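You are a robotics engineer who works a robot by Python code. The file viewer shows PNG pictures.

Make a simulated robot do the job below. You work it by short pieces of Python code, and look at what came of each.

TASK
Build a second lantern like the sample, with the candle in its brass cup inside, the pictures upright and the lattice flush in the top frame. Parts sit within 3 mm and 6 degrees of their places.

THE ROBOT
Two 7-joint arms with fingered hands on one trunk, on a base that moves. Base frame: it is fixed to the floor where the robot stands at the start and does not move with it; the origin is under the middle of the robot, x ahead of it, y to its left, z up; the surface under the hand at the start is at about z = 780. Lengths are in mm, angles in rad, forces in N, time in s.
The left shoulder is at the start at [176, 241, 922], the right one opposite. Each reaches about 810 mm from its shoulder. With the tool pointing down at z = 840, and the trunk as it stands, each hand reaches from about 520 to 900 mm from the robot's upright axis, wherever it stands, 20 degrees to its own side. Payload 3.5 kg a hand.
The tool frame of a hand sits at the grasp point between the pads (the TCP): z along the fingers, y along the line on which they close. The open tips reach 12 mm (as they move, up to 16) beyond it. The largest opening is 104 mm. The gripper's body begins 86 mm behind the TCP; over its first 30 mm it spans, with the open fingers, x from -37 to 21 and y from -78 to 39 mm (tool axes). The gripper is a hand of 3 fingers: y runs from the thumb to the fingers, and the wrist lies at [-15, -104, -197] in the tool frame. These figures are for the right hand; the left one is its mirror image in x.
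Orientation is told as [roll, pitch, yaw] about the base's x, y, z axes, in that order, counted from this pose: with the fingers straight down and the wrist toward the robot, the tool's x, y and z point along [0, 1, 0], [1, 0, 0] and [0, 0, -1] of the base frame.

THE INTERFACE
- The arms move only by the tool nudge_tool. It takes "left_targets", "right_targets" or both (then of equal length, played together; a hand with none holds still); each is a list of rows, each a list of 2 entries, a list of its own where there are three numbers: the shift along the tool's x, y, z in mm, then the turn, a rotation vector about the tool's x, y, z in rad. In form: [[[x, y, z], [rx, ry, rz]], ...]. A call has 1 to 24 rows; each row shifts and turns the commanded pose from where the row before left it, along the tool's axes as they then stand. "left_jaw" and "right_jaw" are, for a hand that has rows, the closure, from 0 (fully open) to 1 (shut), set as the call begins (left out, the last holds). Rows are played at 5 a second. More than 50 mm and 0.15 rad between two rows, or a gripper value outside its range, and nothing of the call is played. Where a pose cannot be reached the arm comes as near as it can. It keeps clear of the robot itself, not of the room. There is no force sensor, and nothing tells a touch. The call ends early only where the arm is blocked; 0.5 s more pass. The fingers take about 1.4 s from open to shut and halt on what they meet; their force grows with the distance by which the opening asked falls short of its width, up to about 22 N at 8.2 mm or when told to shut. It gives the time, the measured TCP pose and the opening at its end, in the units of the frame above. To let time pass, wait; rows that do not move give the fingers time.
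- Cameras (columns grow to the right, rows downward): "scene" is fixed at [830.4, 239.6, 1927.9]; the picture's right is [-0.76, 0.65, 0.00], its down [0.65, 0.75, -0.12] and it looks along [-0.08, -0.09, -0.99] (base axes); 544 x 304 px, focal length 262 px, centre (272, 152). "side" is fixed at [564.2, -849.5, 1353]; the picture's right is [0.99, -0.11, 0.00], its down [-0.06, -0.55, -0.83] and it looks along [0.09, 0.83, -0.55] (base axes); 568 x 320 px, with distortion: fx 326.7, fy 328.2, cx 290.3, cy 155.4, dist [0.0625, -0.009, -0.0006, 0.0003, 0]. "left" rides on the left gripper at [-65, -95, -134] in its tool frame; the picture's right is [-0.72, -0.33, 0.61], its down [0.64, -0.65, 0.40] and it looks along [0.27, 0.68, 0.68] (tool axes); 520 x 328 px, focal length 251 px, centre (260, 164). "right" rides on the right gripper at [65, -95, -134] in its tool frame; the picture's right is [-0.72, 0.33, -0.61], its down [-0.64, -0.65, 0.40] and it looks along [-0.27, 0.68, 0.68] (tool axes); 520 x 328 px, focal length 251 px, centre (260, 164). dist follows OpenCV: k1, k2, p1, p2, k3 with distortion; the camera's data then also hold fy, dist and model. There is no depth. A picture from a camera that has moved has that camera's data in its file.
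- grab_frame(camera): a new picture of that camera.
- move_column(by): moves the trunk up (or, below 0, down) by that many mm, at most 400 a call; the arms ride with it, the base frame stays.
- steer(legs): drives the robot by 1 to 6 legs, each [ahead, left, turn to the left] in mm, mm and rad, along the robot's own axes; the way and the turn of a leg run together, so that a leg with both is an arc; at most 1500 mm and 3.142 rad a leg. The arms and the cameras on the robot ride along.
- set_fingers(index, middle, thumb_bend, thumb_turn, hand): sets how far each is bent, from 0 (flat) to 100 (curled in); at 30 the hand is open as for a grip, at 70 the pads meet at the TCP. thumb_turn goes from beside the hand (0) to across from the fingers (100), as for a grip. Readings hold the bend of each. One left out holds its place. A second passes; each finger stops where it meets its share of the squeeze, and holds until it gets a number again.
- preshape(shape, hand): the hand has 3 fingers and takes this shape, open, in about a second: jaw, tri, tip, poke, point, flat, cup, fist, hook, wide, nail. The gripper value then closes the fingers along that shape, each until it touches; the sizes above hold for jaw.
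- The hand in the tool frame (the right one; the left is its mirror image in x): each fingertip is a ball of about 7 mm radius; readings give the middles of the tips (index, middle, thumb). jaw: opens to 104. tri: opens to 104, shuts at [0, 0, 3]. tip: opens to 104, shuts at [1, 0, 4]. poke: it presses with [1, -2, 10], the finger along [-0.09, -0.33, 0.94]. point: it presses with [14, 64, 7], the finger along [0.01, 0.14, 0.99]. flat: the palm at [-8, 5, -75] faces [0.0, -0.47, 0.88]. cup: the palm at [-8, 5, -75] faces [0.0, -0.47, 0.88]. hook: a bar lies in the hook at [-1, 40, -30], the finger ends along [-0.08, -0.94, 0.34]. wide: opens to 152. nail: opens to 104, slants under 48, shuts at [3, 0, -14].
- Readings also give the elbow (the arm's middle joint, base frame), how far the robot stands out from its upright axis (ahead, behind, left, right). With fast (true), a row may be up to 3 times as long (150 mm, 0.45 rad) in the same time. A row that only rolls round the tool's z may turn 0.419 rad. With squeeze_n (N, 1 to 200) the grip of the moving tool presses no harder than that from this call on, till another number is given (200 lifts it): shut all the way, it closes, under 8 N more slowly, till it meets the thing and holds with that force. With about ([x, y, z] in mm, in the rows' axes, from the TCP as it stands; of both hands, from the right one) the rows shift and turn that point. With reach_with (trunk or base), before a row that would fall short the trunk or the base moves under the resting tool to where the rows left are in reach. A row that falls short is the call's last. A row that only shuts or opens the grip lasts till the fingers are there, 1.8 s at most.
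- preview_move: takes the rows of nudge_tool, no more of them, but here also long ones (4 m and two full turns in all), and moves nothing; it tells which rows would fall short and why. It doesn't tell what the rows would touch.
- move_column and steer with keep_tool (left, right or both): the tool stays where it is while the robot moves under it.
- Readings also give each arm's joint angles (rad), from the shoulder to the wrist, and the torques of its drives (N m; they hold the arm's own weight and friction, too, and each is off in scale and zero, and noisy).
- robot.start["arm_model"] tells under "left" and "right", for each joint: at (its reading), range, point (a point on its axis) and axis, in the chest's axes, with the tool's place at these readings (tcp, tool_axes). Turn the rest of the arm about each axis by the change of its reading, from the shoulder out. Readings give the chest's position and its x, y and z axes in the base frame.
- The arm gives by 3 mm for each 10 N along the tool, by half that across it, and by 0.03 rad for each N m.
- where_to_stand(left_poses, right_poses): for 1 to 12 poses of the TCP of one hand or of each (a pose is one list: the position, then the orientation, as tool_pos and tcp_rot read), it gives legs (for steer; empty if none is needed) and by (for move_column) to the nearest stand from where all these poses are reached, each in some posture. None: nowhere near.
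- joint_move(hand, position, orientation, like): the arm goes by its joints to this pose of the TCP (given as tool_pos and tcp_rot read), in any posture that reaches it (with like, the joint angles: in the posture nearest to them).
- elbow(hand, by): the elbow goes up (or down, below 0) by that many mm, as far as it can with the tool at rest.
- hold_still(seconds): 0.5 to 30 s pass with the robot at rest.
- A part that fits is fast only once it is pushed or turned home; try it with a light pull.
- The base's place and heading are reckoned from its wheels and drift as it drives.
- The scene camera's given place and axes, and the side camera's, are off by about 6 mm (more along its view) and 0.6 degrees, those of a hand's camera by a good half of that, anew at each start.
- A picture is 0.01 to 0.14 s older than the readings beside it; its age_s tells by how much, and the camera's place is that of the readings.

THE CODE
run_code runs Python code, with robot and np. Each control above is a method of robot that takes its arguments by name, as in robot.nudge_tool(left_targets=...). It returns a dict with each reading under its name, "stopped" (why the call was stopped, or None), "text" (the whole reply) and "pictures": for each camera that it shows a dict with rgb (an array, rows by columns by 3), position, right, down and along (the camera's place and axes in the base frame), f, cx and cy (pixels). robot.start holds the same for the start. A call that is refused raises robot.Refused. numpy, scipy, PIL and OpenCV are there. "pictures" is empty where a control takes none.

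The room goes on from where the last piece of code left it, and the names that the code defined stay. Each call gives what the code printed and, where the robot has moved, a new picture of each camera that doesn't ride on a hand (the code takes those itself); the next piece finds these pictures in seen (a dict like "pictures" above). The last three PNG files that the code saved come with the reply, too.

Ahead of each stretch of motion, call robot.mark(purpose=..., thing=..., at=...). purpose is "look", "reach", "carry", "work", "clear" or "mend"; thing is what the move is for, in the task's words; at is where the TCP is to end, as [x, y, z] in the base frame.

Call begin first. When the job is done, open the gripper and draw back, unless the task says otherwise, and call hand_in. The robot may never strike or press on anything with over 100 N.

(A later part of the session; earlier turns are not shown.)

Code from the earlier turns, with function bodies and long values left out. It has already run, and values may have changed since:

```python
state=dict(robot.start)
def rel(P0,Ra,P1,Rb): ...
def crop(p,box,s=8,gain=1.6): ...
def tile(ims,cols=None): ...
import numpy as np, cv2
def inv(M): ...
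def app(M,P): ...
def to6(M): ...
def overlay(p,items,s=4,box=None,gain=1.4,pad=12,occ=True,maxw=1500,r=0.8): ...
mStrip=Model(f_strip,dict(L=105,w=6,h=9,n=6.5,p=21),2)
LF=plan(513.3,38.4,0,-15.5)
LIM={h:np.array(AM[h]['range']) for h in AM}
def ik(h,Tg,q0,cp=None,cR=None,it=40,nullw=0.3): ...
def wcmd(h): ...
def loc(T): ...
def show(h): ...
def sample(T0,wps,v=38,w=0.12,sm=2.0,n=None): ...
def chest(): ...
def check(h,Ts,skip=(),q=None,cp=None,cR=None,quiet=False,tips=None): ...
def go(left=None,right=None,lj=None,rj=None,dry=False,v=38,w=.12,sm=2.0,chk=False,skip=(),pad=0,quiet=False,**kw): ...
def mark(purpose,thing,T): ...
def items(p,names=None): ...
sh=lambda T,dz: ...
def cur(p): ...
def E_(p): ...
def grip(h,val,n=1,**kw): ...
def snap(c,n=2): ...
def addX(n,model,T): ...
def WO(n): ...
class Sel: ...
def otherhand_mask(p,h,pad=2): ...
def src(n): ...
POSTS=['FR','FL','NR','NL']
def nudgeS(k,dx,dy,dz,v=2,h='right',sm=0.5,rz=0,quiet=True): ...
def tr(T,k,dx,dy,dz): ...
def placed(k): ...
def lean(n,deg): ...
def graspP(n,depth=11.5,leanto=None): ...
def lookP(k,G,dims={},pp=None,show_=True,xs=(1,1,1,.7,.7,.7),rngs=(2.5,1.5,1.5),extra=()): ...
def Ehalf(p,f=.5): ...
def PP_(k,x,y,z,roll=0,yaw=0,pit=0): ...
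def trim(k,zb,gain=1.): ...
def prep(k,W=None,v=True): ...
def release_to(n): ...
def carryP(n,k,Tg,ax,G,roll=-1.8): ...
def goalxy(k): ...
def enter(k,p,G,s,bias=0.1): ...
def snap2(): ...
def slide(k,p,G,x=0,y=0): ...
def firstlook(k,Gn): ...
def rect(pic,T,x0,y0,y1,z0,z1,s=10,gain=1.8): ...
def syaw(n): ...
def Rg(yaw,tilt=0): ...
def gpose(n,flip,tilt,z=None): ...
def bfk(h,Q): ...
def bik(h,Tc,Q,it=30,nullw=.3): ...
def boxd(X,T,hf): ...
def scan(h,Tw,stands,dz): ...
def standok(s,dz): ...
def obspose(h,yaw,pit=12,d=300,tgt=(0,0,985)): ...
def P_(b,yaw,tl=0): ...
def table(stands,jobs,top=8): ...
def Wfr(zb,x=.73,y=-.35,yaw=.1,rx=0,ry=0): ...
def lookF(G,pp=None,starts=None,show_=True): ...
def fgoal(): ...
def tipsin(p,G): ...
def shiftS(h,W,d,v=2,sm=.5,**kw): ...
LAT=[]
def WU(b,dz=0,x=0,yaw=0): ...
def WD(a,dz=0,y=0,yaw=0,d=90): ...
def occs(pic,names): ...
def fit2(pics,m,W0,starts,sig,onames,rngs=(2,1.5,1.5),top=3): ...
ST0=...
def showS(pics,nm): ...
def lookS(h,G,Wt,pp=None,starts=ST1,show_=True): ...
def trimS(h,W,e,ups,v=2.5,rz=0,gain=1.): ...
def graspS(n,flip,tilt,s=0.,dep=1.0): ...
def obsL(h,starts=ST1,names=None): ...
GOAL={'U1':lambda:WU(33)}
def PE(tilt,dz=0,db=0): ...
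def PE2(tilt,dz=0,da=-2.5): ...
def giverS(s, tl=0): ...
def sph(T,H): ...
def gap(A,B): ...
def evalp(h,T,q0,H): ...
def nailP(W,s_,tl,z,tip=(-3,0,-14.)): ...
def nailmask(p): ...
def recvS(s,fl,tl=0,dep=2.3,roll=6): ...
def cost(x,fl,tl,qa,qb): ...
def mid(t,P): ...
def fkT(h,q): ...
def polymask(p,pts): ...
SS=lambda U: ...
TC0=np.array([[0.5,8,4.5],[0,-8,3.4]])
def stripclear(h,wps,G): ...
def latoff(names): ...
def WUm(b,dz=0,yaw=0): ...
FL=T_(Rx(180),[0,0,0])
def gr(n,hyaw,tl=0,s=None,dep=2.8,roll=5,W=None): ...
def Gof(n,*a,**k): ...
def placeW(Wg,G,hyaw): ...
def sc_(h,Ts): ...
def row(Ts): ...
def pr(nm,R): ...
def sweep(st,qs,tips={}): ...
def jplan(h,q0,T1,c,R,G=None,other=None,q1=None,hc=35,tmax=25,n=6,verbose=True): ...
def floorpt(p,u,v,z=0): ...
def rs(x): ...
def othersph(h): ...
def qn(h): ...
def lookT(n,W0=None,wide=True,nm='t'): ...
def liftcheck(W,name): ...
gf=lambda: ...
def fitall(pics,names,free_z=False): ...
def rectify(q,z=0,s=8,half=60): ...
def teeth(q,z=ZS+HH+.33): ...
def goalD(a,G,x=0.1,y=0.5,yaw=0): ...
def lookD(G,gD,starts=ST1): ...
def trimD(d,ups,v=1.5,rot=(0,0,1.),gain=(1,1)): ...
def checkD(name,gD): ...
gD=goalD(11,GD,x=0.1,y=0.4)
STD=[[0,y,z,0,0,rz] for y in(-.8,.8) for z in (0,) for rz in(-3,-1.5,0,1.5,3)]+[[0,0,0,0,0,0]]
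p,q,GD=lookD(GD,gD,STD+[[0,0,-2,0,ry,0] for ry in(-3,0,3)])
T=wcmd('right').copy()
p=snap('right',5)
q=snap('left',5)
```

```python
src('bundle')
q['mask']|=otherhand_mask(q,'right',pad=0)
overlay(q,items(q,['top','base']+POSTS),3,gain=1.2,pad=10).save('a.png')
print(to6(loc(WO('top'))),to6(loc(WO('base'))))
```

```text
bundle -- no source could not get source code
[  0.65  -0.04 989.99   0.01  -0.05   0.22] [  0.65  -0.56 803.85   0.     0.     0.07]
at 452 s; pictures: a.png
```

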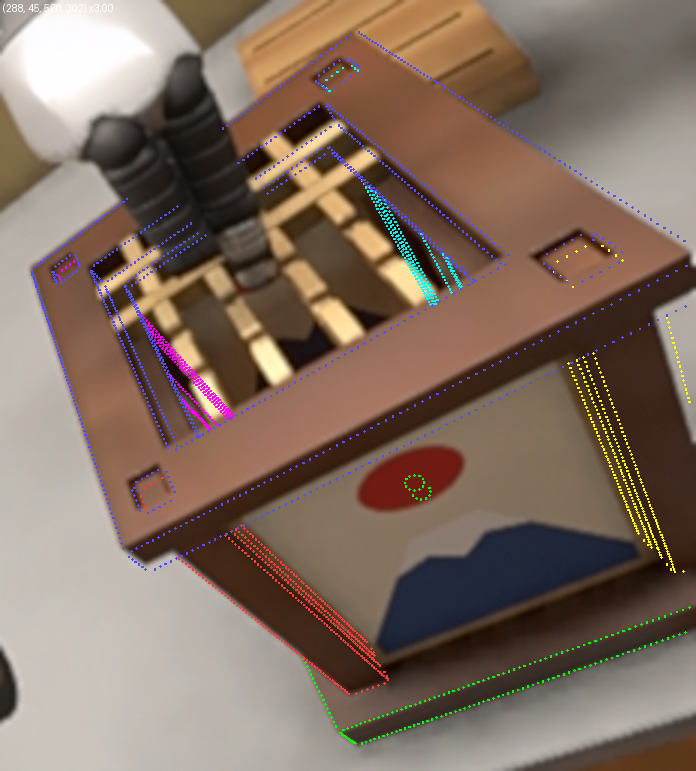

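```python
T=wcmd('right').copy(); T[:3,3]+=LF[:3,:3]@np.array([-2.0,-.4,2.0])
T2=T.copy(); T2[:3,3]+=LF[:3,:3]@np.array([0,0,5.0])
go(right=[(T,1.5),(T2,2.5),(sh(T2,23),12)],sm=.7)
p,q=checkD('D2',gD); teeth(q)
```

```text
right at [   8.11   -0.09 1024.4 ] rpy [ -0.86  -3.5  179.53] err(tool) [ 0.31  0.86 -0.73  0.25 -0.08 -0.19] open 8.4 q [ 1.7   0.81 -1.24  1.26  2.13 -1.62 -1.24] elb [ 156. -257. 1146.]
top [  0.75  -0.26 989.97   0.01  -0.06   0.09]
   [97.8 60.3] [ 0.18 -0.13 -0.15  0.45  0.05 -0.04]
   [99.9 58. ] [ 0.2  -0.39 -0.6   0.38 -0.17  0.08]
   [34.  62.4] [ 0.05  0.36 -1.34  3.34 -0.29 -0.08]
D2 da,db,up, about a,b,z [ 0.13 -0.18  0.48 -0.05 -0.45  0.04]
33 b off [0.64 0.77 0.68 0.75 0.71] w 7.22 at a=-33,-11,11,33: [0.69 0.7  0.72 0.73]
11 b off [0.55 0.59 0.59 0.62 0.88] w 6.95 at a=-33,-11,11,33: [0.54 0.61 0.68 0.75]
-11 b off [ 0.85  0.82  0.83  0.85 -0.9 ] w 6.3 at a=-33,-11,11,33: [ 1.03  0.68  0.32 -0.04]
-33 b off [0.32 0.24 0.33 0.25 0.34] w 7.02 at a=-33,-11,11,33: [0.29 0.3  0.3  0.3 ]
at 454 s; pictures: scene, side, a.png, c.png
```

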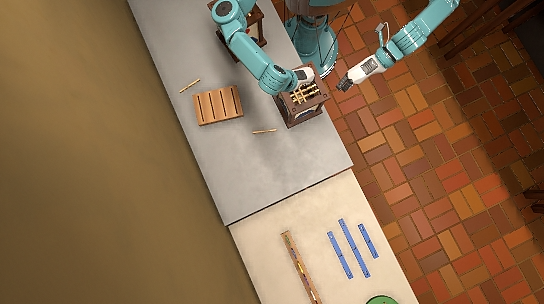

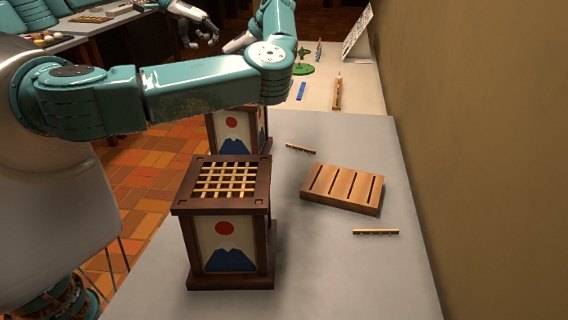

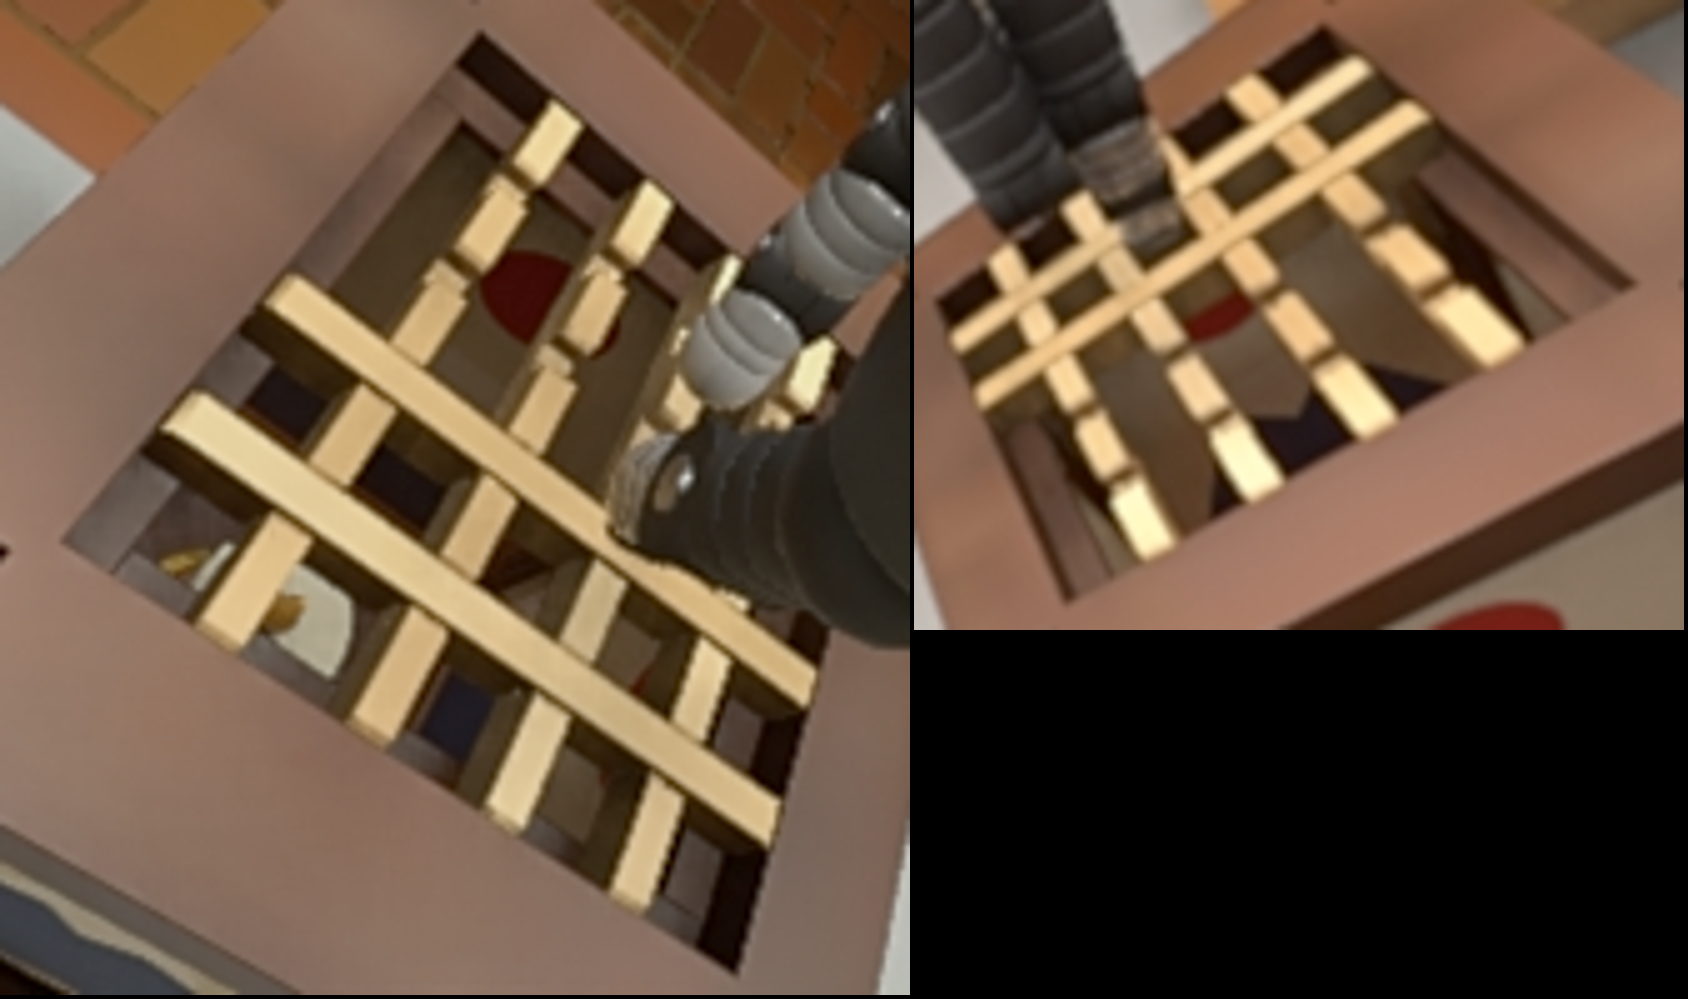

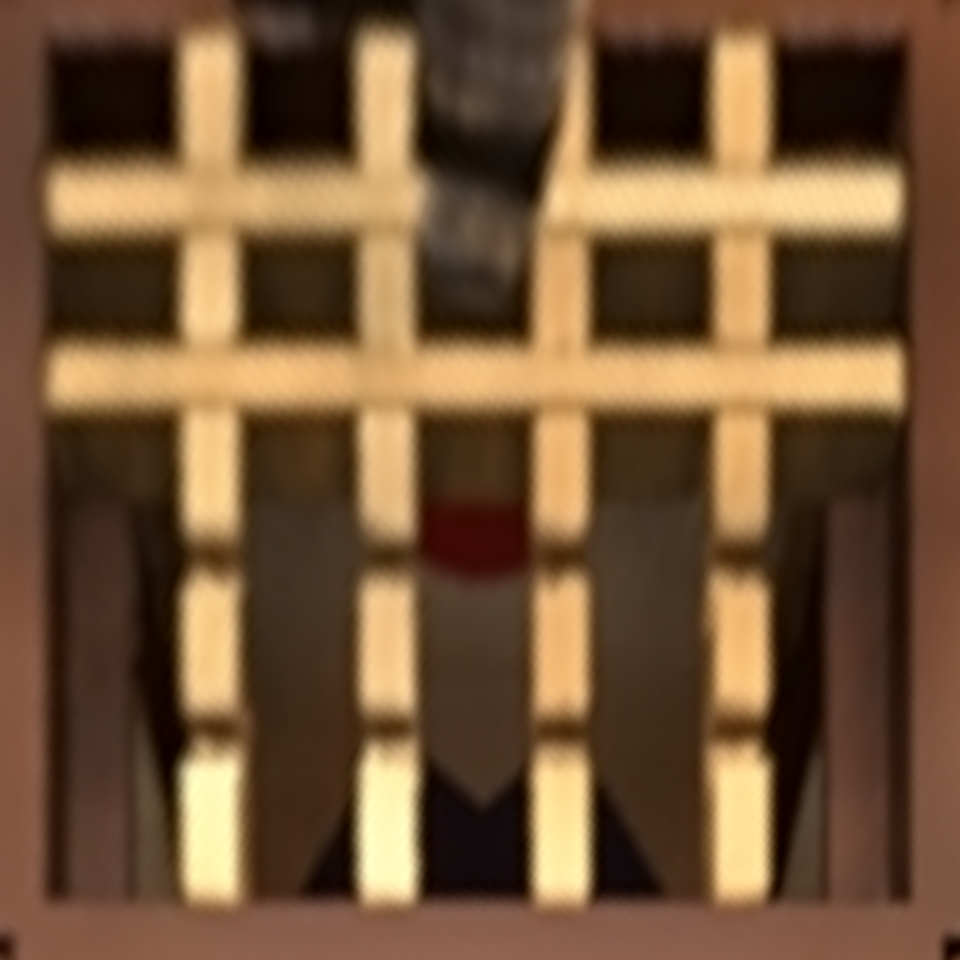

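```python
LAT.append('D2'); GOAL['D2']=gD
cp,cR=chest()
Tg=gr('s5',100,0,roll=2,dep=1.8); print(to6(loc(Tg)))
T1=sh(wcmd('right'),10); q0=ik('right',T1,qn('right'),cp,cR,it=10,nullw=.05)[0]
w1,q1=jplan('right',q0,sh(Tg,32),cp,cR,other=othersph('left'),hc=38,tmax=25)
go(right=[T1]+w1+[Tg],dry=True)
```

```text
[ 402.63 -280.14  794.03   15.35 -179.15   -3.13]
q1 [ 1.83  1.65 -2.21  0.94  2.68 -0.98 -1.56] min hand/arm/body/other/margin [ 35.  84. 247. 110.  27.] [(83, -33, 1043), (157, -80, 1028), (223, -138, 985), (278, -194, 931), (332, -237, 875)]
right 18 rows ikerr 56 margin (np.float64(0.0), 5, 16) q [ 1.31  1.56 -1.92  0.85  2.86 -0.95 -1.74] elb [ 210. -479. 1125.] {('lantern', 'hand'): (27, 0, 20), ('wall', 'hand'): (22, 17, 5), ('table', 'hand'): (2, 17, 20), ('rack', 'hand'): (21, 17, 11)}
arm-arm 85.0
right hand would fall short: row 17 (row 17: joint 5 at its end (1 is at the shoulder); short by 7.0 mm and 0.017 rad; another posture of the arm reaches the last pose; with reach_with the robot looks for a place from which the rows are in reach)
at 454 s; pictures: scene, side
```

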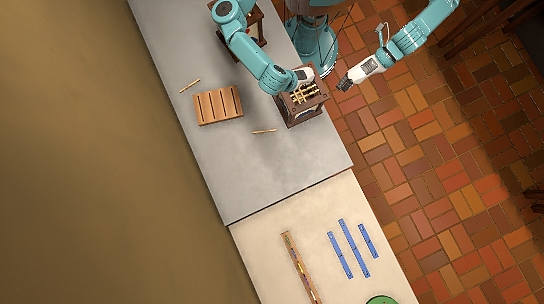

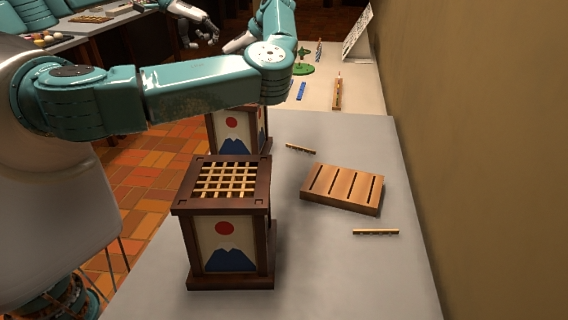

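```python
for yw,tl in[(100,-15),(100,-10),(100,-5),(100,5),(100,10),(100,15),(100,20)]:
    Tg=gr('s5',yw,tl,roll=2,dep=1.8); print(yw,tl)
    check('right',sample(wcmd('right'),[T1]+w1[:-1]+[sh(Tg,32),Tg]))
print(LIM['right'].T)
```

```text
100 -15
right 19 rows ikerr 0 margin (np.float64(0.18), 5, 18) q [ 1.7   1.78 -2.15  1.26  2.68 -0.56 -1.73] elb [ 196. -539. 1133.] {('lantern', 'hand'): (27, 0, 20), ('table', 'hand'): (2, 18, 12), ('rack', 'hand'): (23, 18, 11)}
100 -10
right 18 rows ikerr 0 margin (np.float64(0.09), 5, 17) q [ 1.64  1.71 -2.13  1.15  2.77 -0.68 -1.74] elb [ 202. -522. 1134.] {('lantern', 'hand'): (27, 0, 20), ('table', 'hand'): (2, 17, 12), ('rack', 'hand'): (22, 17, 11)}
100 -5
right 18 rows ikerr 8 margin (np.float64(0.0), 5, 17) q [ 1.56  1.64 -2.1   1.02  2.86 -0.8  -1.74] elb [ 207. -502. 1132.] {('lantern', 'hand'): (27, 0, 20), ('table', 'hand'): (2, 17, 20), ('rack', 'hand'): (21, 17, 11)}
100 5
right 18 rows ikerr 41 margin (np.float64(0.0), 5, 16) q [ 0.89  1.46 -1.45  0.64  2.86 -1.13 -1.68] elb [ 210. -458. 1102.] {('lantern', 'hand'): (27, 0, 20), ('wall', 'hand'): (5, 17, 5), ('table', 'hand'): (2, 17, 20), ('rack', 'hand'): (20, 17, 11), ('sample', 'arm'): (45, 17, 0)}
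100 10
right 18 rows ikerr 8 margin (np.float64(0.0), 5, 15) q [ 0.89  1.25 -1.19  0.23  2.66 -1.42 -1.63] elb [ 201. -413. 1064.] {('lantern', 'hand'): (27, 0, 20), ('wall', 'hand'): (-12, 17, 5), ('table', 'hand'): (2, 17, 20), ('sample', 'arm'): (7, 17, 0), ('rack', 'hand'): (20, 17, 11)}
100 15
right 18 rows ikerr 631 margin (np.float64(0.0), 4, 16) q [ 1.72  0.75 -1.09  0.03  1.71 -1.85 -2.14] elb [ 144. -245. 1153.] {('lantern', 'hand'): (27, 0, 20), ('wall', 'hand'): (-28, 16, 5), ('sample', 'arm'): (21, 15, 0), ('table', 'hand'): (2, 17, 20), ('rack', 'hand'): (19, 17, 11)}
100 20
right 19 rows ikerr 1315 margin (np.float64(0.0), 4, 16) q [ 2.21  1.03  1.73  0.12  2.86 -2.01 -1.98] elb [ 203. -380. 1202.] {('lantern', 'hand'): (27, 0, 20), ('wall', 'hand'): (-44, 18, 5), ('sample', 'arm'): (42, 15, 0), ('rack', 'hand'): (19, 18, 11), ('table', 'hand'): (2, 18, 20)}
[[-1.15 -0.4  -2.57  0.03 -2.86 -2.01 -3.  ]
 [ 2.97  2.57  2.57  2.51  2.86  2.01  3.  ]]
at 454 s; pictures: none, as the robot has not moved
```

```python
TL=-10
Tg=gr('s5',100,TL,roll=2,dep=1.8)
w1,q1=jplan('right',q0,sh(Tg,32),cp,cR,other=othersph('left'),hc=38,tmax=25)
go(right=[T1]+w1+[Tg],dry=True)
F=WO('s5') if WO('s5')[2,2]>0 else WO('s5')@FL
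print(app(inv(F)@Tg,TC0).ravel())
```

```text
q1 [ 1.73  1.79 -2.04  1.21  2.5  -0.74 -1.54] min hand/arm/body/other/margin [ 38.  91. 246. 109.  39.] [(84, -31, 1040), (157, -75, 1018), (229, -133, 974), (295, -192, 928), (350, -239, 880)]
right 18 rows ikerr 0 margin (np.float64(0.1), 5, 17) q [ 1.67  1.72 -2.15  1.15  2.76 -0.68 -1.73] elb [ 202. -523. 1133.] {('lantern', 'hand'): (27, 0, 20), ('table', 'hand'): (2, 17, 12), ('rack', 'hand'): (22, 17, 11)}
arm-arm 85.0
every row is in reach
[-0.4   8.02  3.23 -0.   -8.01  3.85]
at 454 s; pictures: scene, side
```

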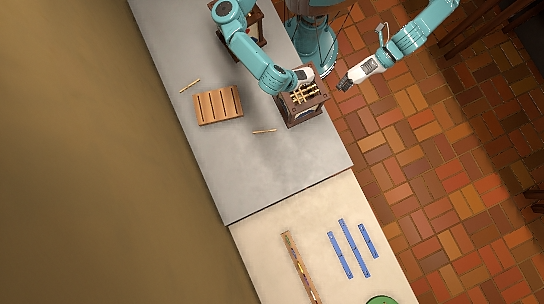

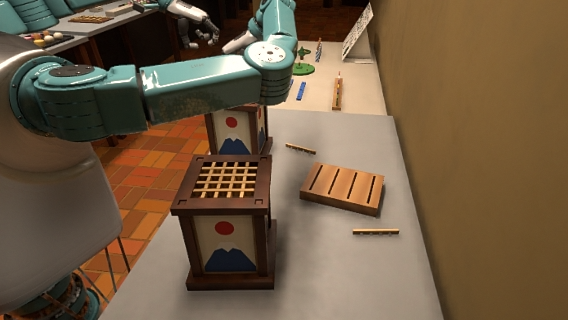

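```python
G0=inv(Tg)@WO('s5'); g_=goalD(-11,G0,y=.4); Tp=g_(3)@inv(G0)
qq,al=check('right',sample(wcmd('right'),[sh(Tp,25),Tp]),skip=('lantern',)); ol=othersph('left'); print('gap to left',min(gap(a,ol) for a in al))
if min(gap(a,ol) for a in al)>30:
    mark('reach','third notch-down lattice strip',Tg)
    go(right=[T1]+w1,rj=0.82,w=.11)
    check('right',[wcmd('right'),Tg])
    P,W=lookT('s5')
```

```text
right 4 rows ikerr 0 margin (np.float64(0.42), 6, 0) q [ 1.62  0.91 -1.25  1.51  2.06 -1.39 -1.26] elb [ 171. -284. 1131.] {}
gap to left 79.8822686168439
right at [ 403.03 -280.39  825.1 ] rpy [ -9.91  -2.18 100.12] err(tool) [-0.82 -0.35  1.02 -0.2   0.09  0.06] open 16.1 q [ 1.31  1.76 -1.76  1.21  2.74 -0.7  -1.67] elb [ 202. -533. 1154.]
right 2 rows ikerr 0 margin (np.float64(0.05), 5, 1) q [ 1.52  1.71 -2.03  1.15  2.82 -0.67 -1.76] elb [ 203. -521. 1137.] {('table', 'hand'): (2, 1, 20), ('rack', 'hand'): (19, 1, 11)}
   [99.] [ 0.04 -0.38 -0.   -0.    0.    0.17]
   [78.8] [-3.57 -0.4  -0.   -0.    0.    0.12]
   [76.7] [ 4.12 -0.39 -0.   -0.    0.    0.12]
open [  1.64  15.43  35.68   1.62 -17.48  35.4 ] closed [ 1.08  7.66 34.87  1.5  -8.37 35.43]
at 458 s; pictures: scene, side, a.png
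```

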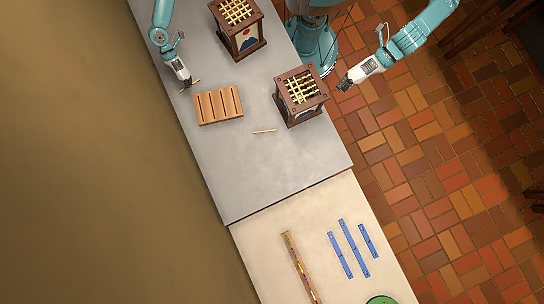

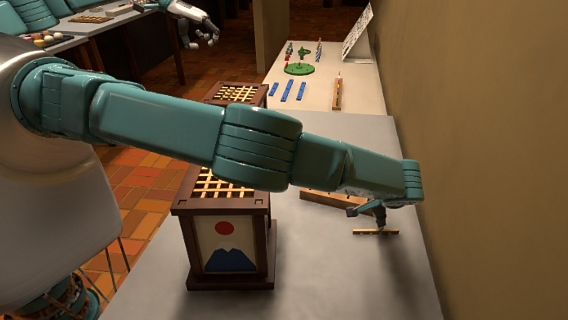

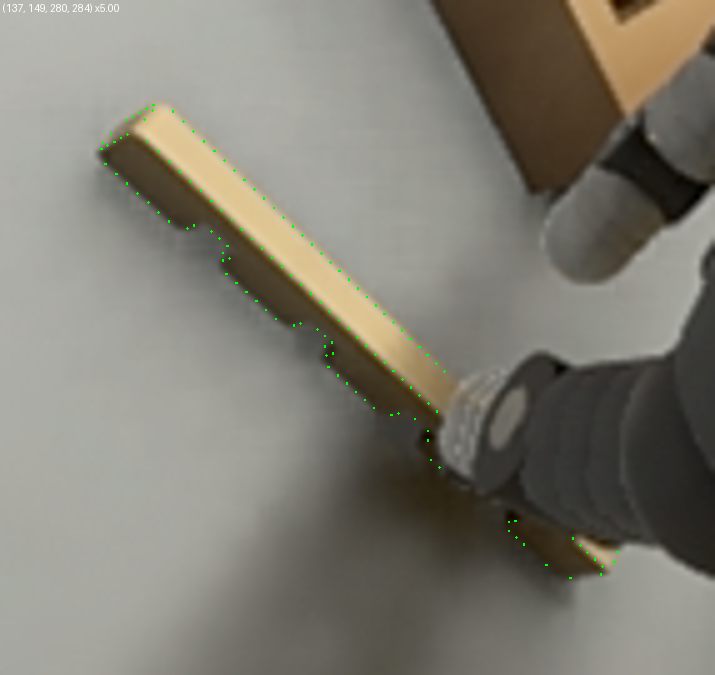

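```python
TL=-11
Tg=E_(P)@gr('s5',100,TL,W=W,dep=1.8,roll=2); print(to6(inv(wcmd('right'))@Tg))
wp=[(sh(Tg,8),12),(Tg,4)]
Ts=sample(wcmd('right'),wp,38,.12,1.5); a=[wcmd('right')]+Ts
tx=robot.preview_move(right_targets=[rel(a[i][:3,3],a[i][:3,:3],a[i+1][:3,3],a[i+1][:3,:3]) for i in range(len(Ts))])['text']; print(tx[:200])
if tx.startswith('every row'):
    go(right=wp,sm=1.5)
    P,W=lookT('s5',W,False)
```

```text
[ 6.97 -0.8  30.88  0.2  -1.11  0.01]
every row is in reach
right fingertips at the last pose, as now bent (base frame): [[810.0, -311.0, 791.0], [806.0, -332.0, 842.0], [807.0, -344.0, 791.0]]
right at [ 400.68 -281.31  793.7 ] rpy [-11.29  -1.72 100.06] err(tool) [ 0.1  -1.13  0.61  0.06 -0.17  0.02] open 16.1 q [ 1.49  1.72 -2.01  1.19  2.82 -0.62 -1.77] elb [ 203. -525. 1139.]
   [68.7] [-1.08  0.81 -0.12 -0.    0.   -0.14]
   [57.3] [ 0.58  0.69 -0.05 -0.   -0.   -0.23]
open [  0.26  15.96   4.57   0.13 -16.95   4.49] closed [-0.31  8.18  3.8   0.05 -7.85  4.46]
at 460 s; pictures: scene, side, a.png
```

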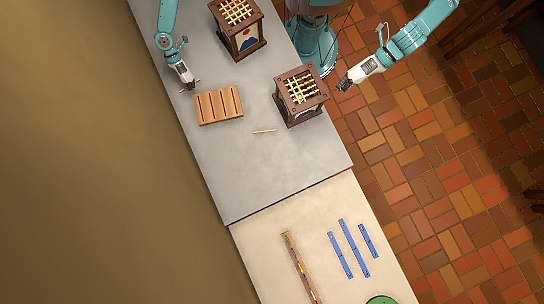

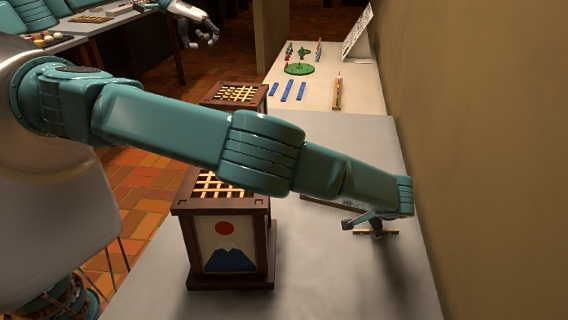

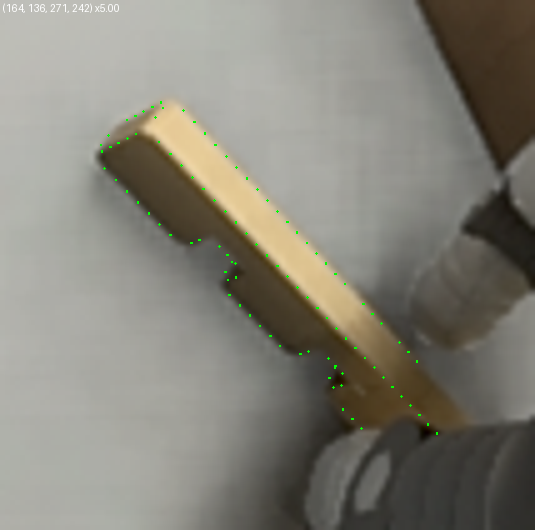

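```python
go(right=[(sh(wcmd('right'),-.4),3)],sm=.5)
grip('right',1.0,squeeze_n=3)
mark('carry','third notch-down lattice strip',Tp)
F=W if W[2,2]>0 else W@FL
p=snap('right',5); print(tipsin(p,inv(cur(p))@F).ravel())
Ws=fit2([p],mStrip,W,[[0,y,0,rx,0,rz] for y in(-1.5,0,1.5) for rx in(-5,0,5) for rz in(-2,0,2)],(1.5,2,.3,4,.5,2),[],top=3); addX('t','strip',Ws)
print(tipsin(p,inv(cur(p))@Ws@FL).ravel())
overlay(p,items(p,['t']),5,gain=1.4,pad=20).save('b.png')
```

```text
right at [ 400.76 -281.19  793.4 ] rpy [-11.29  -1.72 100.06] err(tool) [-0.01 -1.02  0.53  0.06 -0.17  0.02] open 16.1 q [ 1.49  1.72 -2.01  1.19  2.82 -0.62 -1.77] elb [ 203. -524. 1140.]
right at [ 400.81 -281.38  793.4 ] rpy [-11.29  -1.72 100.06] err(tool) [-0.03 -1.22  0.53  0.06 -0.17  0.02] open 1.3 q [ 1.49  1.72 -2.01  1.19  2.82 -0.62 -1.77] elb [ 203. -524. 1140.]
tips [  0.7  10.2   4.1  -8.5  -1.5 -48.9   0.2  -7.1   3.7] bend [67.0, 94.0, 70.0, 100.0]
[-0.59 10.41  3.8  -0.09 -6.9   3.75]
   [66.8] [ 0.12 -2.34 -0.03 -1.68 -0.25 -1.6 ]
   [63.2] [ 0.27 -2.32  0.1  -2.22 -0.   -1.23]
   [32.8] [ 0.49 -1.19 -0.14  1.81 -0.02  0.71]
[-0.51  7.97  4.   -0.49 -9.34  3.44]
at 461 s; pictures: scene, side, b.png
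```

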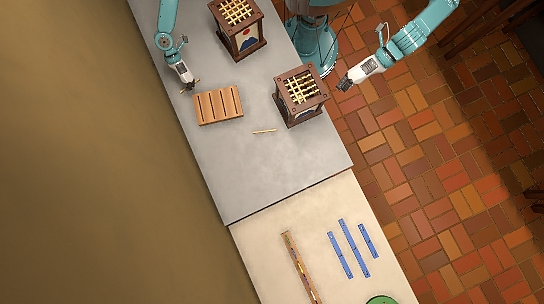

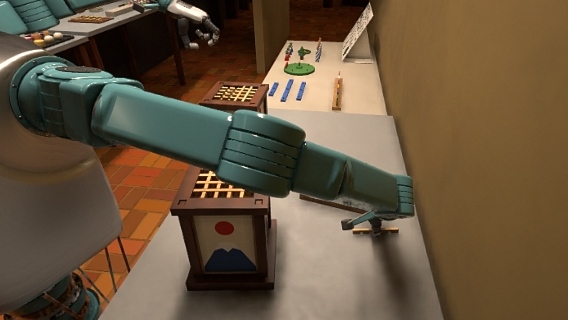

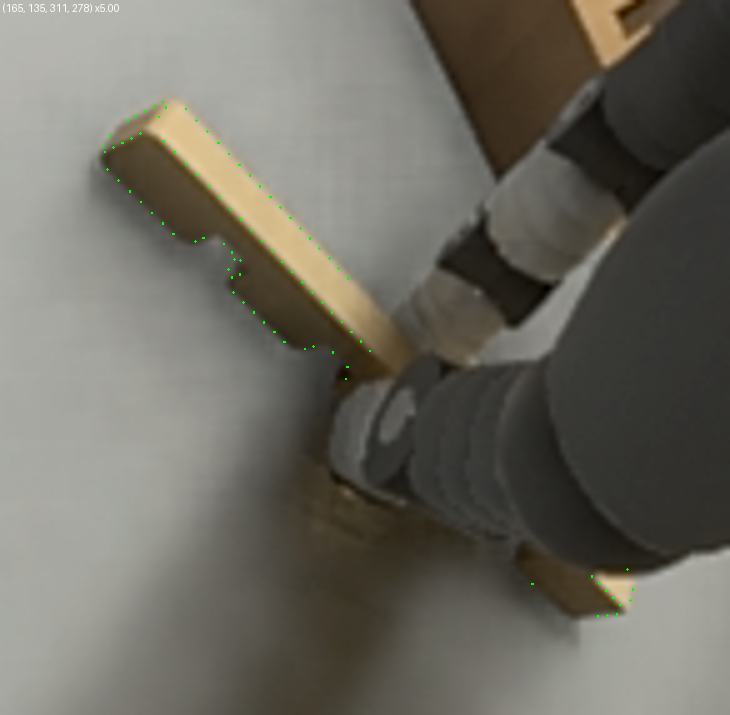

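```python
GD=liftcheck(Ws,'s5'); print(np.array(state['right_fingertips']).ravel(), to6(GD))
gD=goalD(-11,GD,x=0.1,y=0.4)
Thov=gD(18)@inv(GD); print(to6(loc(Thov)))
cp,cR=chest(); T1=sh(wcmd('right'),20); q0=ik('right',T1,qn('right'),cp,cR,it=10,nullw=.05)[0]
w2,q2=jplan('right',q0,sh(Thov,28),cp,cR,G=GD,other=othersph('left'),hc=38,tmax=25)
wp=[T1]+w2+[(Thov,12)]
stripclear('right',wp,GD); go(right=wp,dry=True,v=30,w=.1)
```

```text
[-0.51  7.97  4.   -0.49 -9.34  3.44]
right at [ 400.67 -280.49  812.4 ] rpy [-11.34  -1.66 100.06] err(tool) [-0.24 -0.28 -0.42  0.12 -0.23  0.01] open 1.4 q [ 1.46  1.76 -1.92  1.23  2.71 -0.65 -1.68] elb [ 201. -533. 1147.]
   [77.] [-0.31  0.15 -0.68  0.16 -0.45  0.22]
   [76.4] [-0.09 -0.21 -0.26  0.05 -0.18  0.46]
   [76.2] [-0.2   0.07 -0.62  0.18 -0.09  0.48]
[-0.26  8.13  3.29 -0.17 -9.18  2.78] [ 400.69 -278.1   805.47   -1.68    0.55   11.09]
[  0.7  10.2   4.1  -7.6  -2.8 -52.7   0.2  -7.1   3.7] [  0.89   1.9    6.94  18.7   -4.98 177.56]
[  -7.88   -0.49 1008.9  -120.91  123.68   16.26]
q1 [ 1.83  0.95 -1.42  1.51  2.19 -1.34 -1.26] min hand/arm/body/other/margin [ 38.  92. 251. 112.  32.] [(354, -244, 881), (300, -200, 925), (231, -140, 971), (155, -83, 1018), (78, -36, 1042)]
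[26, 38, 41, 59, 79, 97, 96, 100, 111, 107, 77, 51, 35, 34, 36, 34, 28, 17, 9, 6]
right 24 rows ikerr 0 margin (np.float64(0.22), 5, 0) q [ 1.75  0.96 -1.41  1.53  2.16 -1.3  -1.29] elb [ 178. -296. 1153.] {('table', 'hand'): (27, 0, 20), ('lantern', 'hand'): (7, 23, 20)}
arm-arm 83.0
every row is in reach
at 462 s; pictures: scene, side, a.png
```

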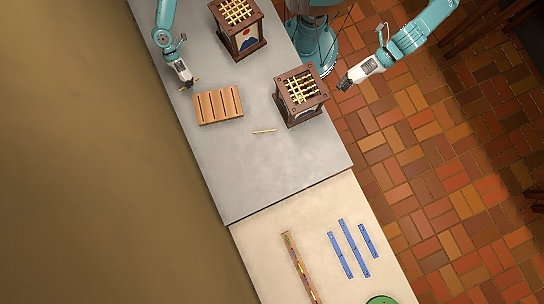

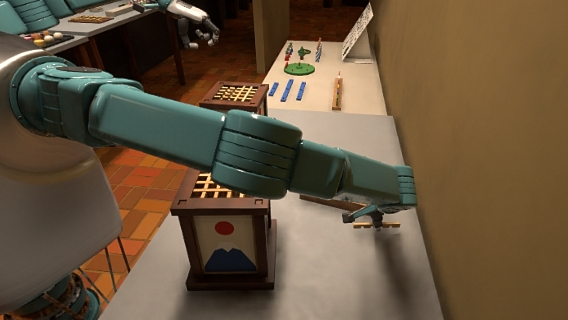

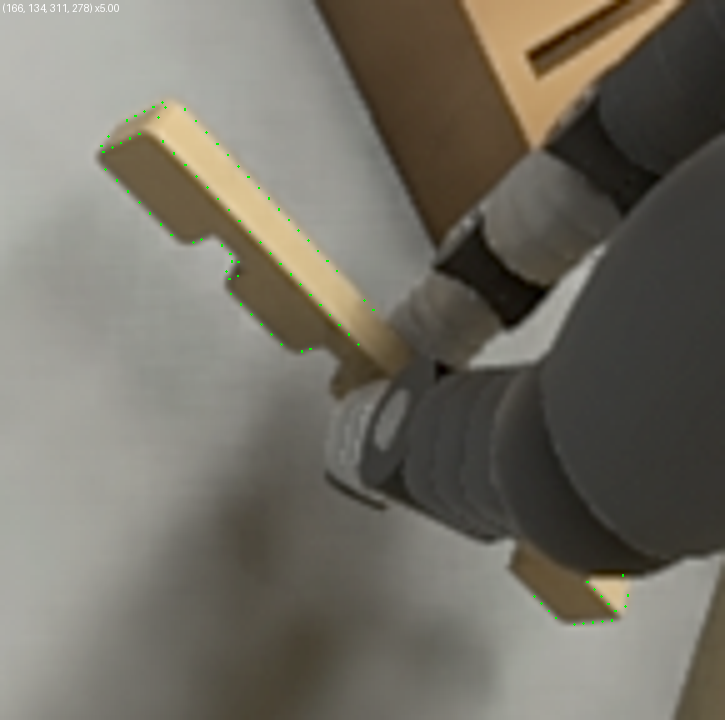

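```python
mark('carry','third notch-down lattice strip',gD(3.5)@inv(GD))
go(right=wp,v=30,w=.1)
p,q,GD=lookD(GD,gD,ST0)
```

```text
right at [  -8.42   -0.5  1008.6 ] rpy [-12.26  -3.44 178.79] err(tool) [ 0.08  0.53  0.32 -0.12 -0.27  0.29] open 1.6 q [ 1.69  0.95 -1.33  1.54  2.12 -1.32 -1.27] elb [ 177. -297. 1147.]
   [56.7 64.3] [ 0.65  0.28  0.    0.33 -0.22 -1.83]
   [58.2 58.4] [ 0.28  0.16  0.02  1.17 -0.18 -1.75]
   [41.6 64.5] [ 0.51  0.1  -0.28 -0.31  0.23 -2.24]
track [-0.25 -0.5   0.29 -0.04 -0.27  0.24] top [  0.65  -0.3  989.96  -0.01  -0.05   0.19]
strip vs goal (along, across, up, roll, pitch, yaw) [  1.03   0.86 -17.76   0.4    0.06  -1.5 ] sd [0.12 0.1  0.08 0.79 0.13 0.11] | tips [-0.65 -8.46 -3.24 -1.11  8.84 -2.83]
in frame axes: da,db,up, about a,b,z [ 0.86  1.03 17.76  0.06  0.4   1.5 ]
at 467 s; pictures: scene, side, a.png
```

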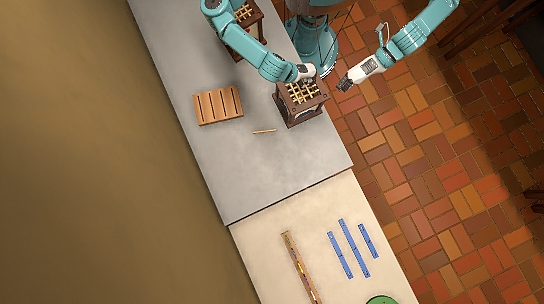

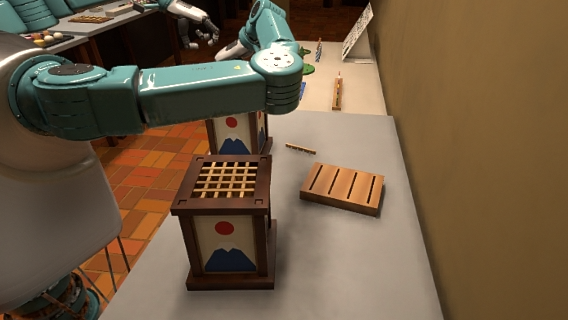

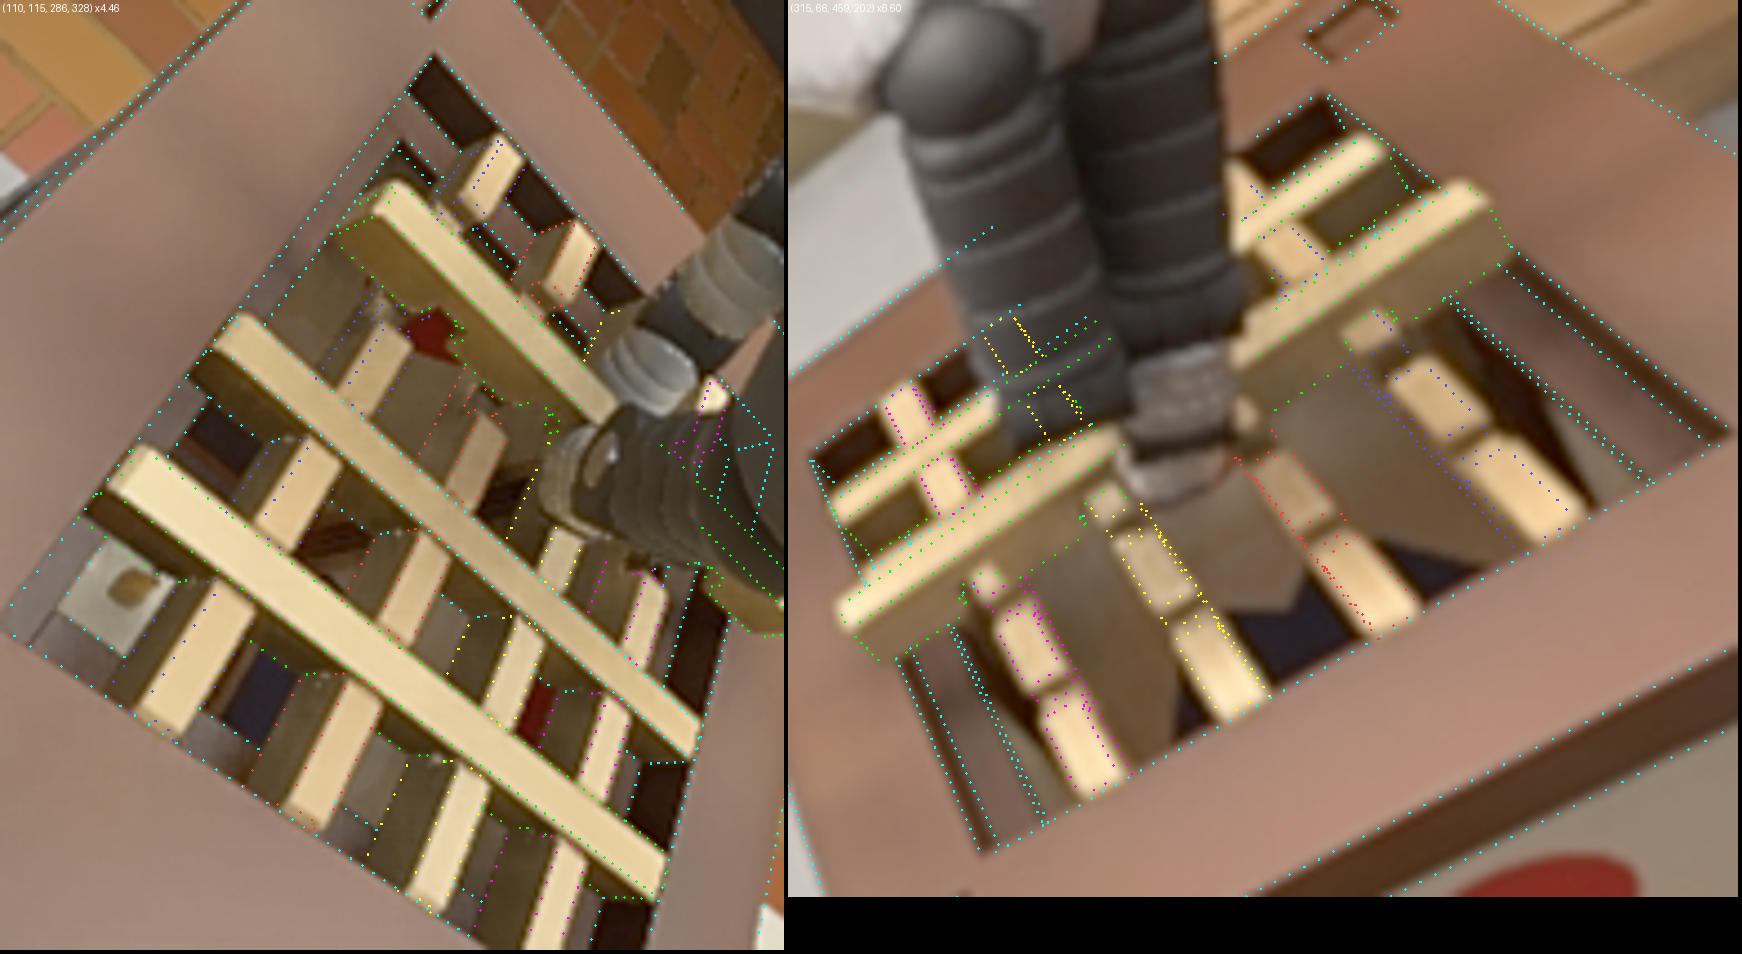

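```python
E=E_(p)
go(right=[(E@gD(16.5)@inv(GD),2),(E@gD(12.8)@inv(GD),2.5)],sm=.7)
p,q,GD=lookD(GD,gD,STD)
```

```text
right at [  -8.97   -3.54 1004.1 ] rpy [-11.97  -2.92 177.7 ] err(tool) [ 1.87  0.09 -0.53 -0.1  -0.   -0.13] open 1.6 q [ 1.72  0.97 -1.38  1.56  2.12 -1.29 -1.25] elb [ 180. -298. 1148.]
   [59.8 80. ] [-0.09 -0.06  0.02  0.64  0.08  0.14]
   [43.  78.4] [ 0.14  0.22  0.27  0.71 -0.38  0.71]
   [36.4 81.6] [-0.08 -0.53 -0.5  -0.12  0.98 -0.83]
track [ 0.41 -1.1  -0.4  -0.04 -0.11 -0.21] top [  0.72  -0.36 990.03  -0.01  -0.06   0.16]
strip vs goal (along, across, up, roll, pitch, yaw) [ -0.91   0.49 -13.22   0.56  -0.07  -0.34] sd [0.12 0.09 0.07 0.79 0.11 0.1 ] | tips [-0.58 -8.43 -3.17 -1.    8.87 -2.96]
in frame axes: da,db,up, about a,b,z [ 0.49 -0.91 13.22 -0.07  0.56  0.34]
at 468 s; pictures: scene, side, a.png
```

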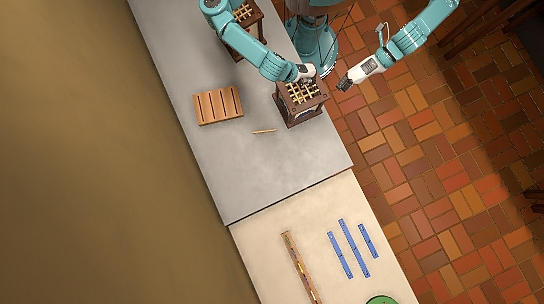

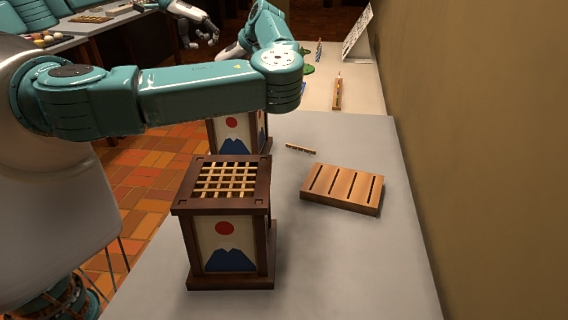

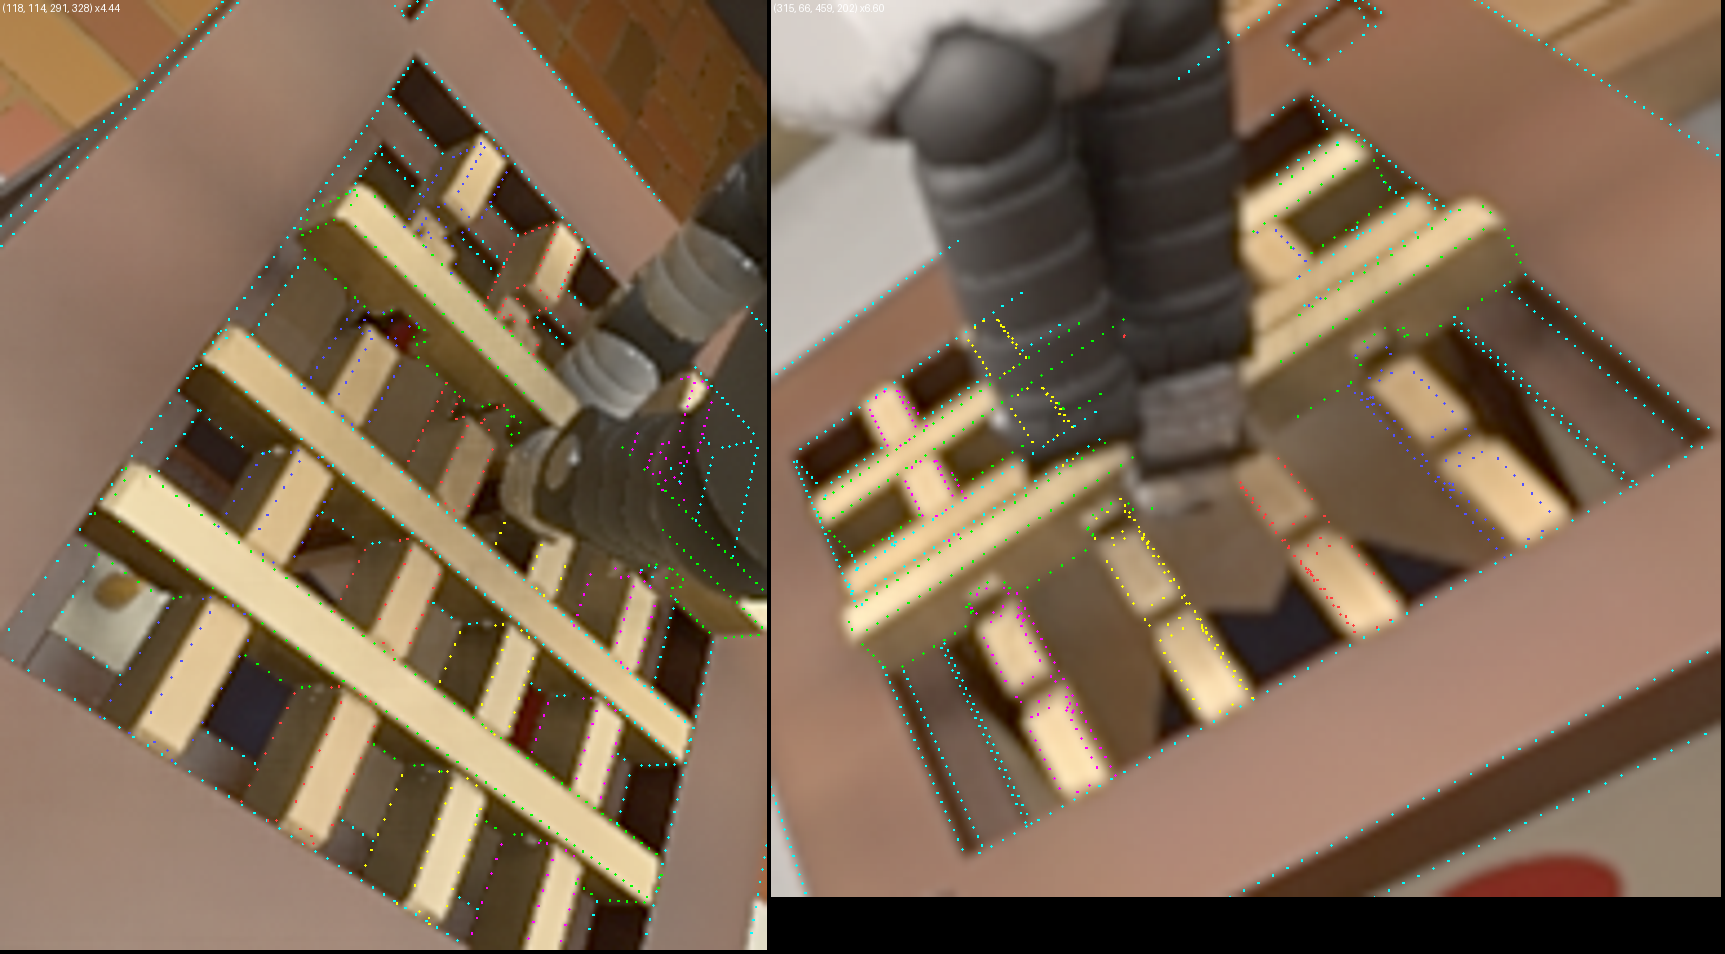

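```python
trimD(lookD.d,[12.6,6.9],v=2.5,rot=(0,0,0),gain=(.7,.72))
p,q,GD=lookD(GD,gD,STD+[[0,0,-2,0,ry,0] for ry in(-3,3)])
```

```text
[58.  67.8] [-0.06 -0.32  0.33  0.06  1.21  0.05]
   [43.  67.6] [-0.11 -0.56  0.13  0.05  1.49 -0.39]
   [36.  66.3] [-0.1   0.2   0.71 -0.87  0.46  0.75]
track [ 0.1  -0.57 -0.87 -0.14 -0.07 -0.16] top [  0.56  -0.34 990.02   0.    -0.07   0.07]
strip vs goal (along, across, up, roll, pitch, yaw) [-0.13 -0.53 -7.14  0.75  1.1  -0.34] sd [0.12 0.09 0.08 0.78 0.13 0.11] | tips [-0.45 -8.11 -3.5  -0.86  9.19 -3.31]
in frame axes: da,db,up, about a,b,z [-0.53 -0.13  7.14  1.1   0.75  0.34]
at 469 s; pictures: scene, side, a.png
```

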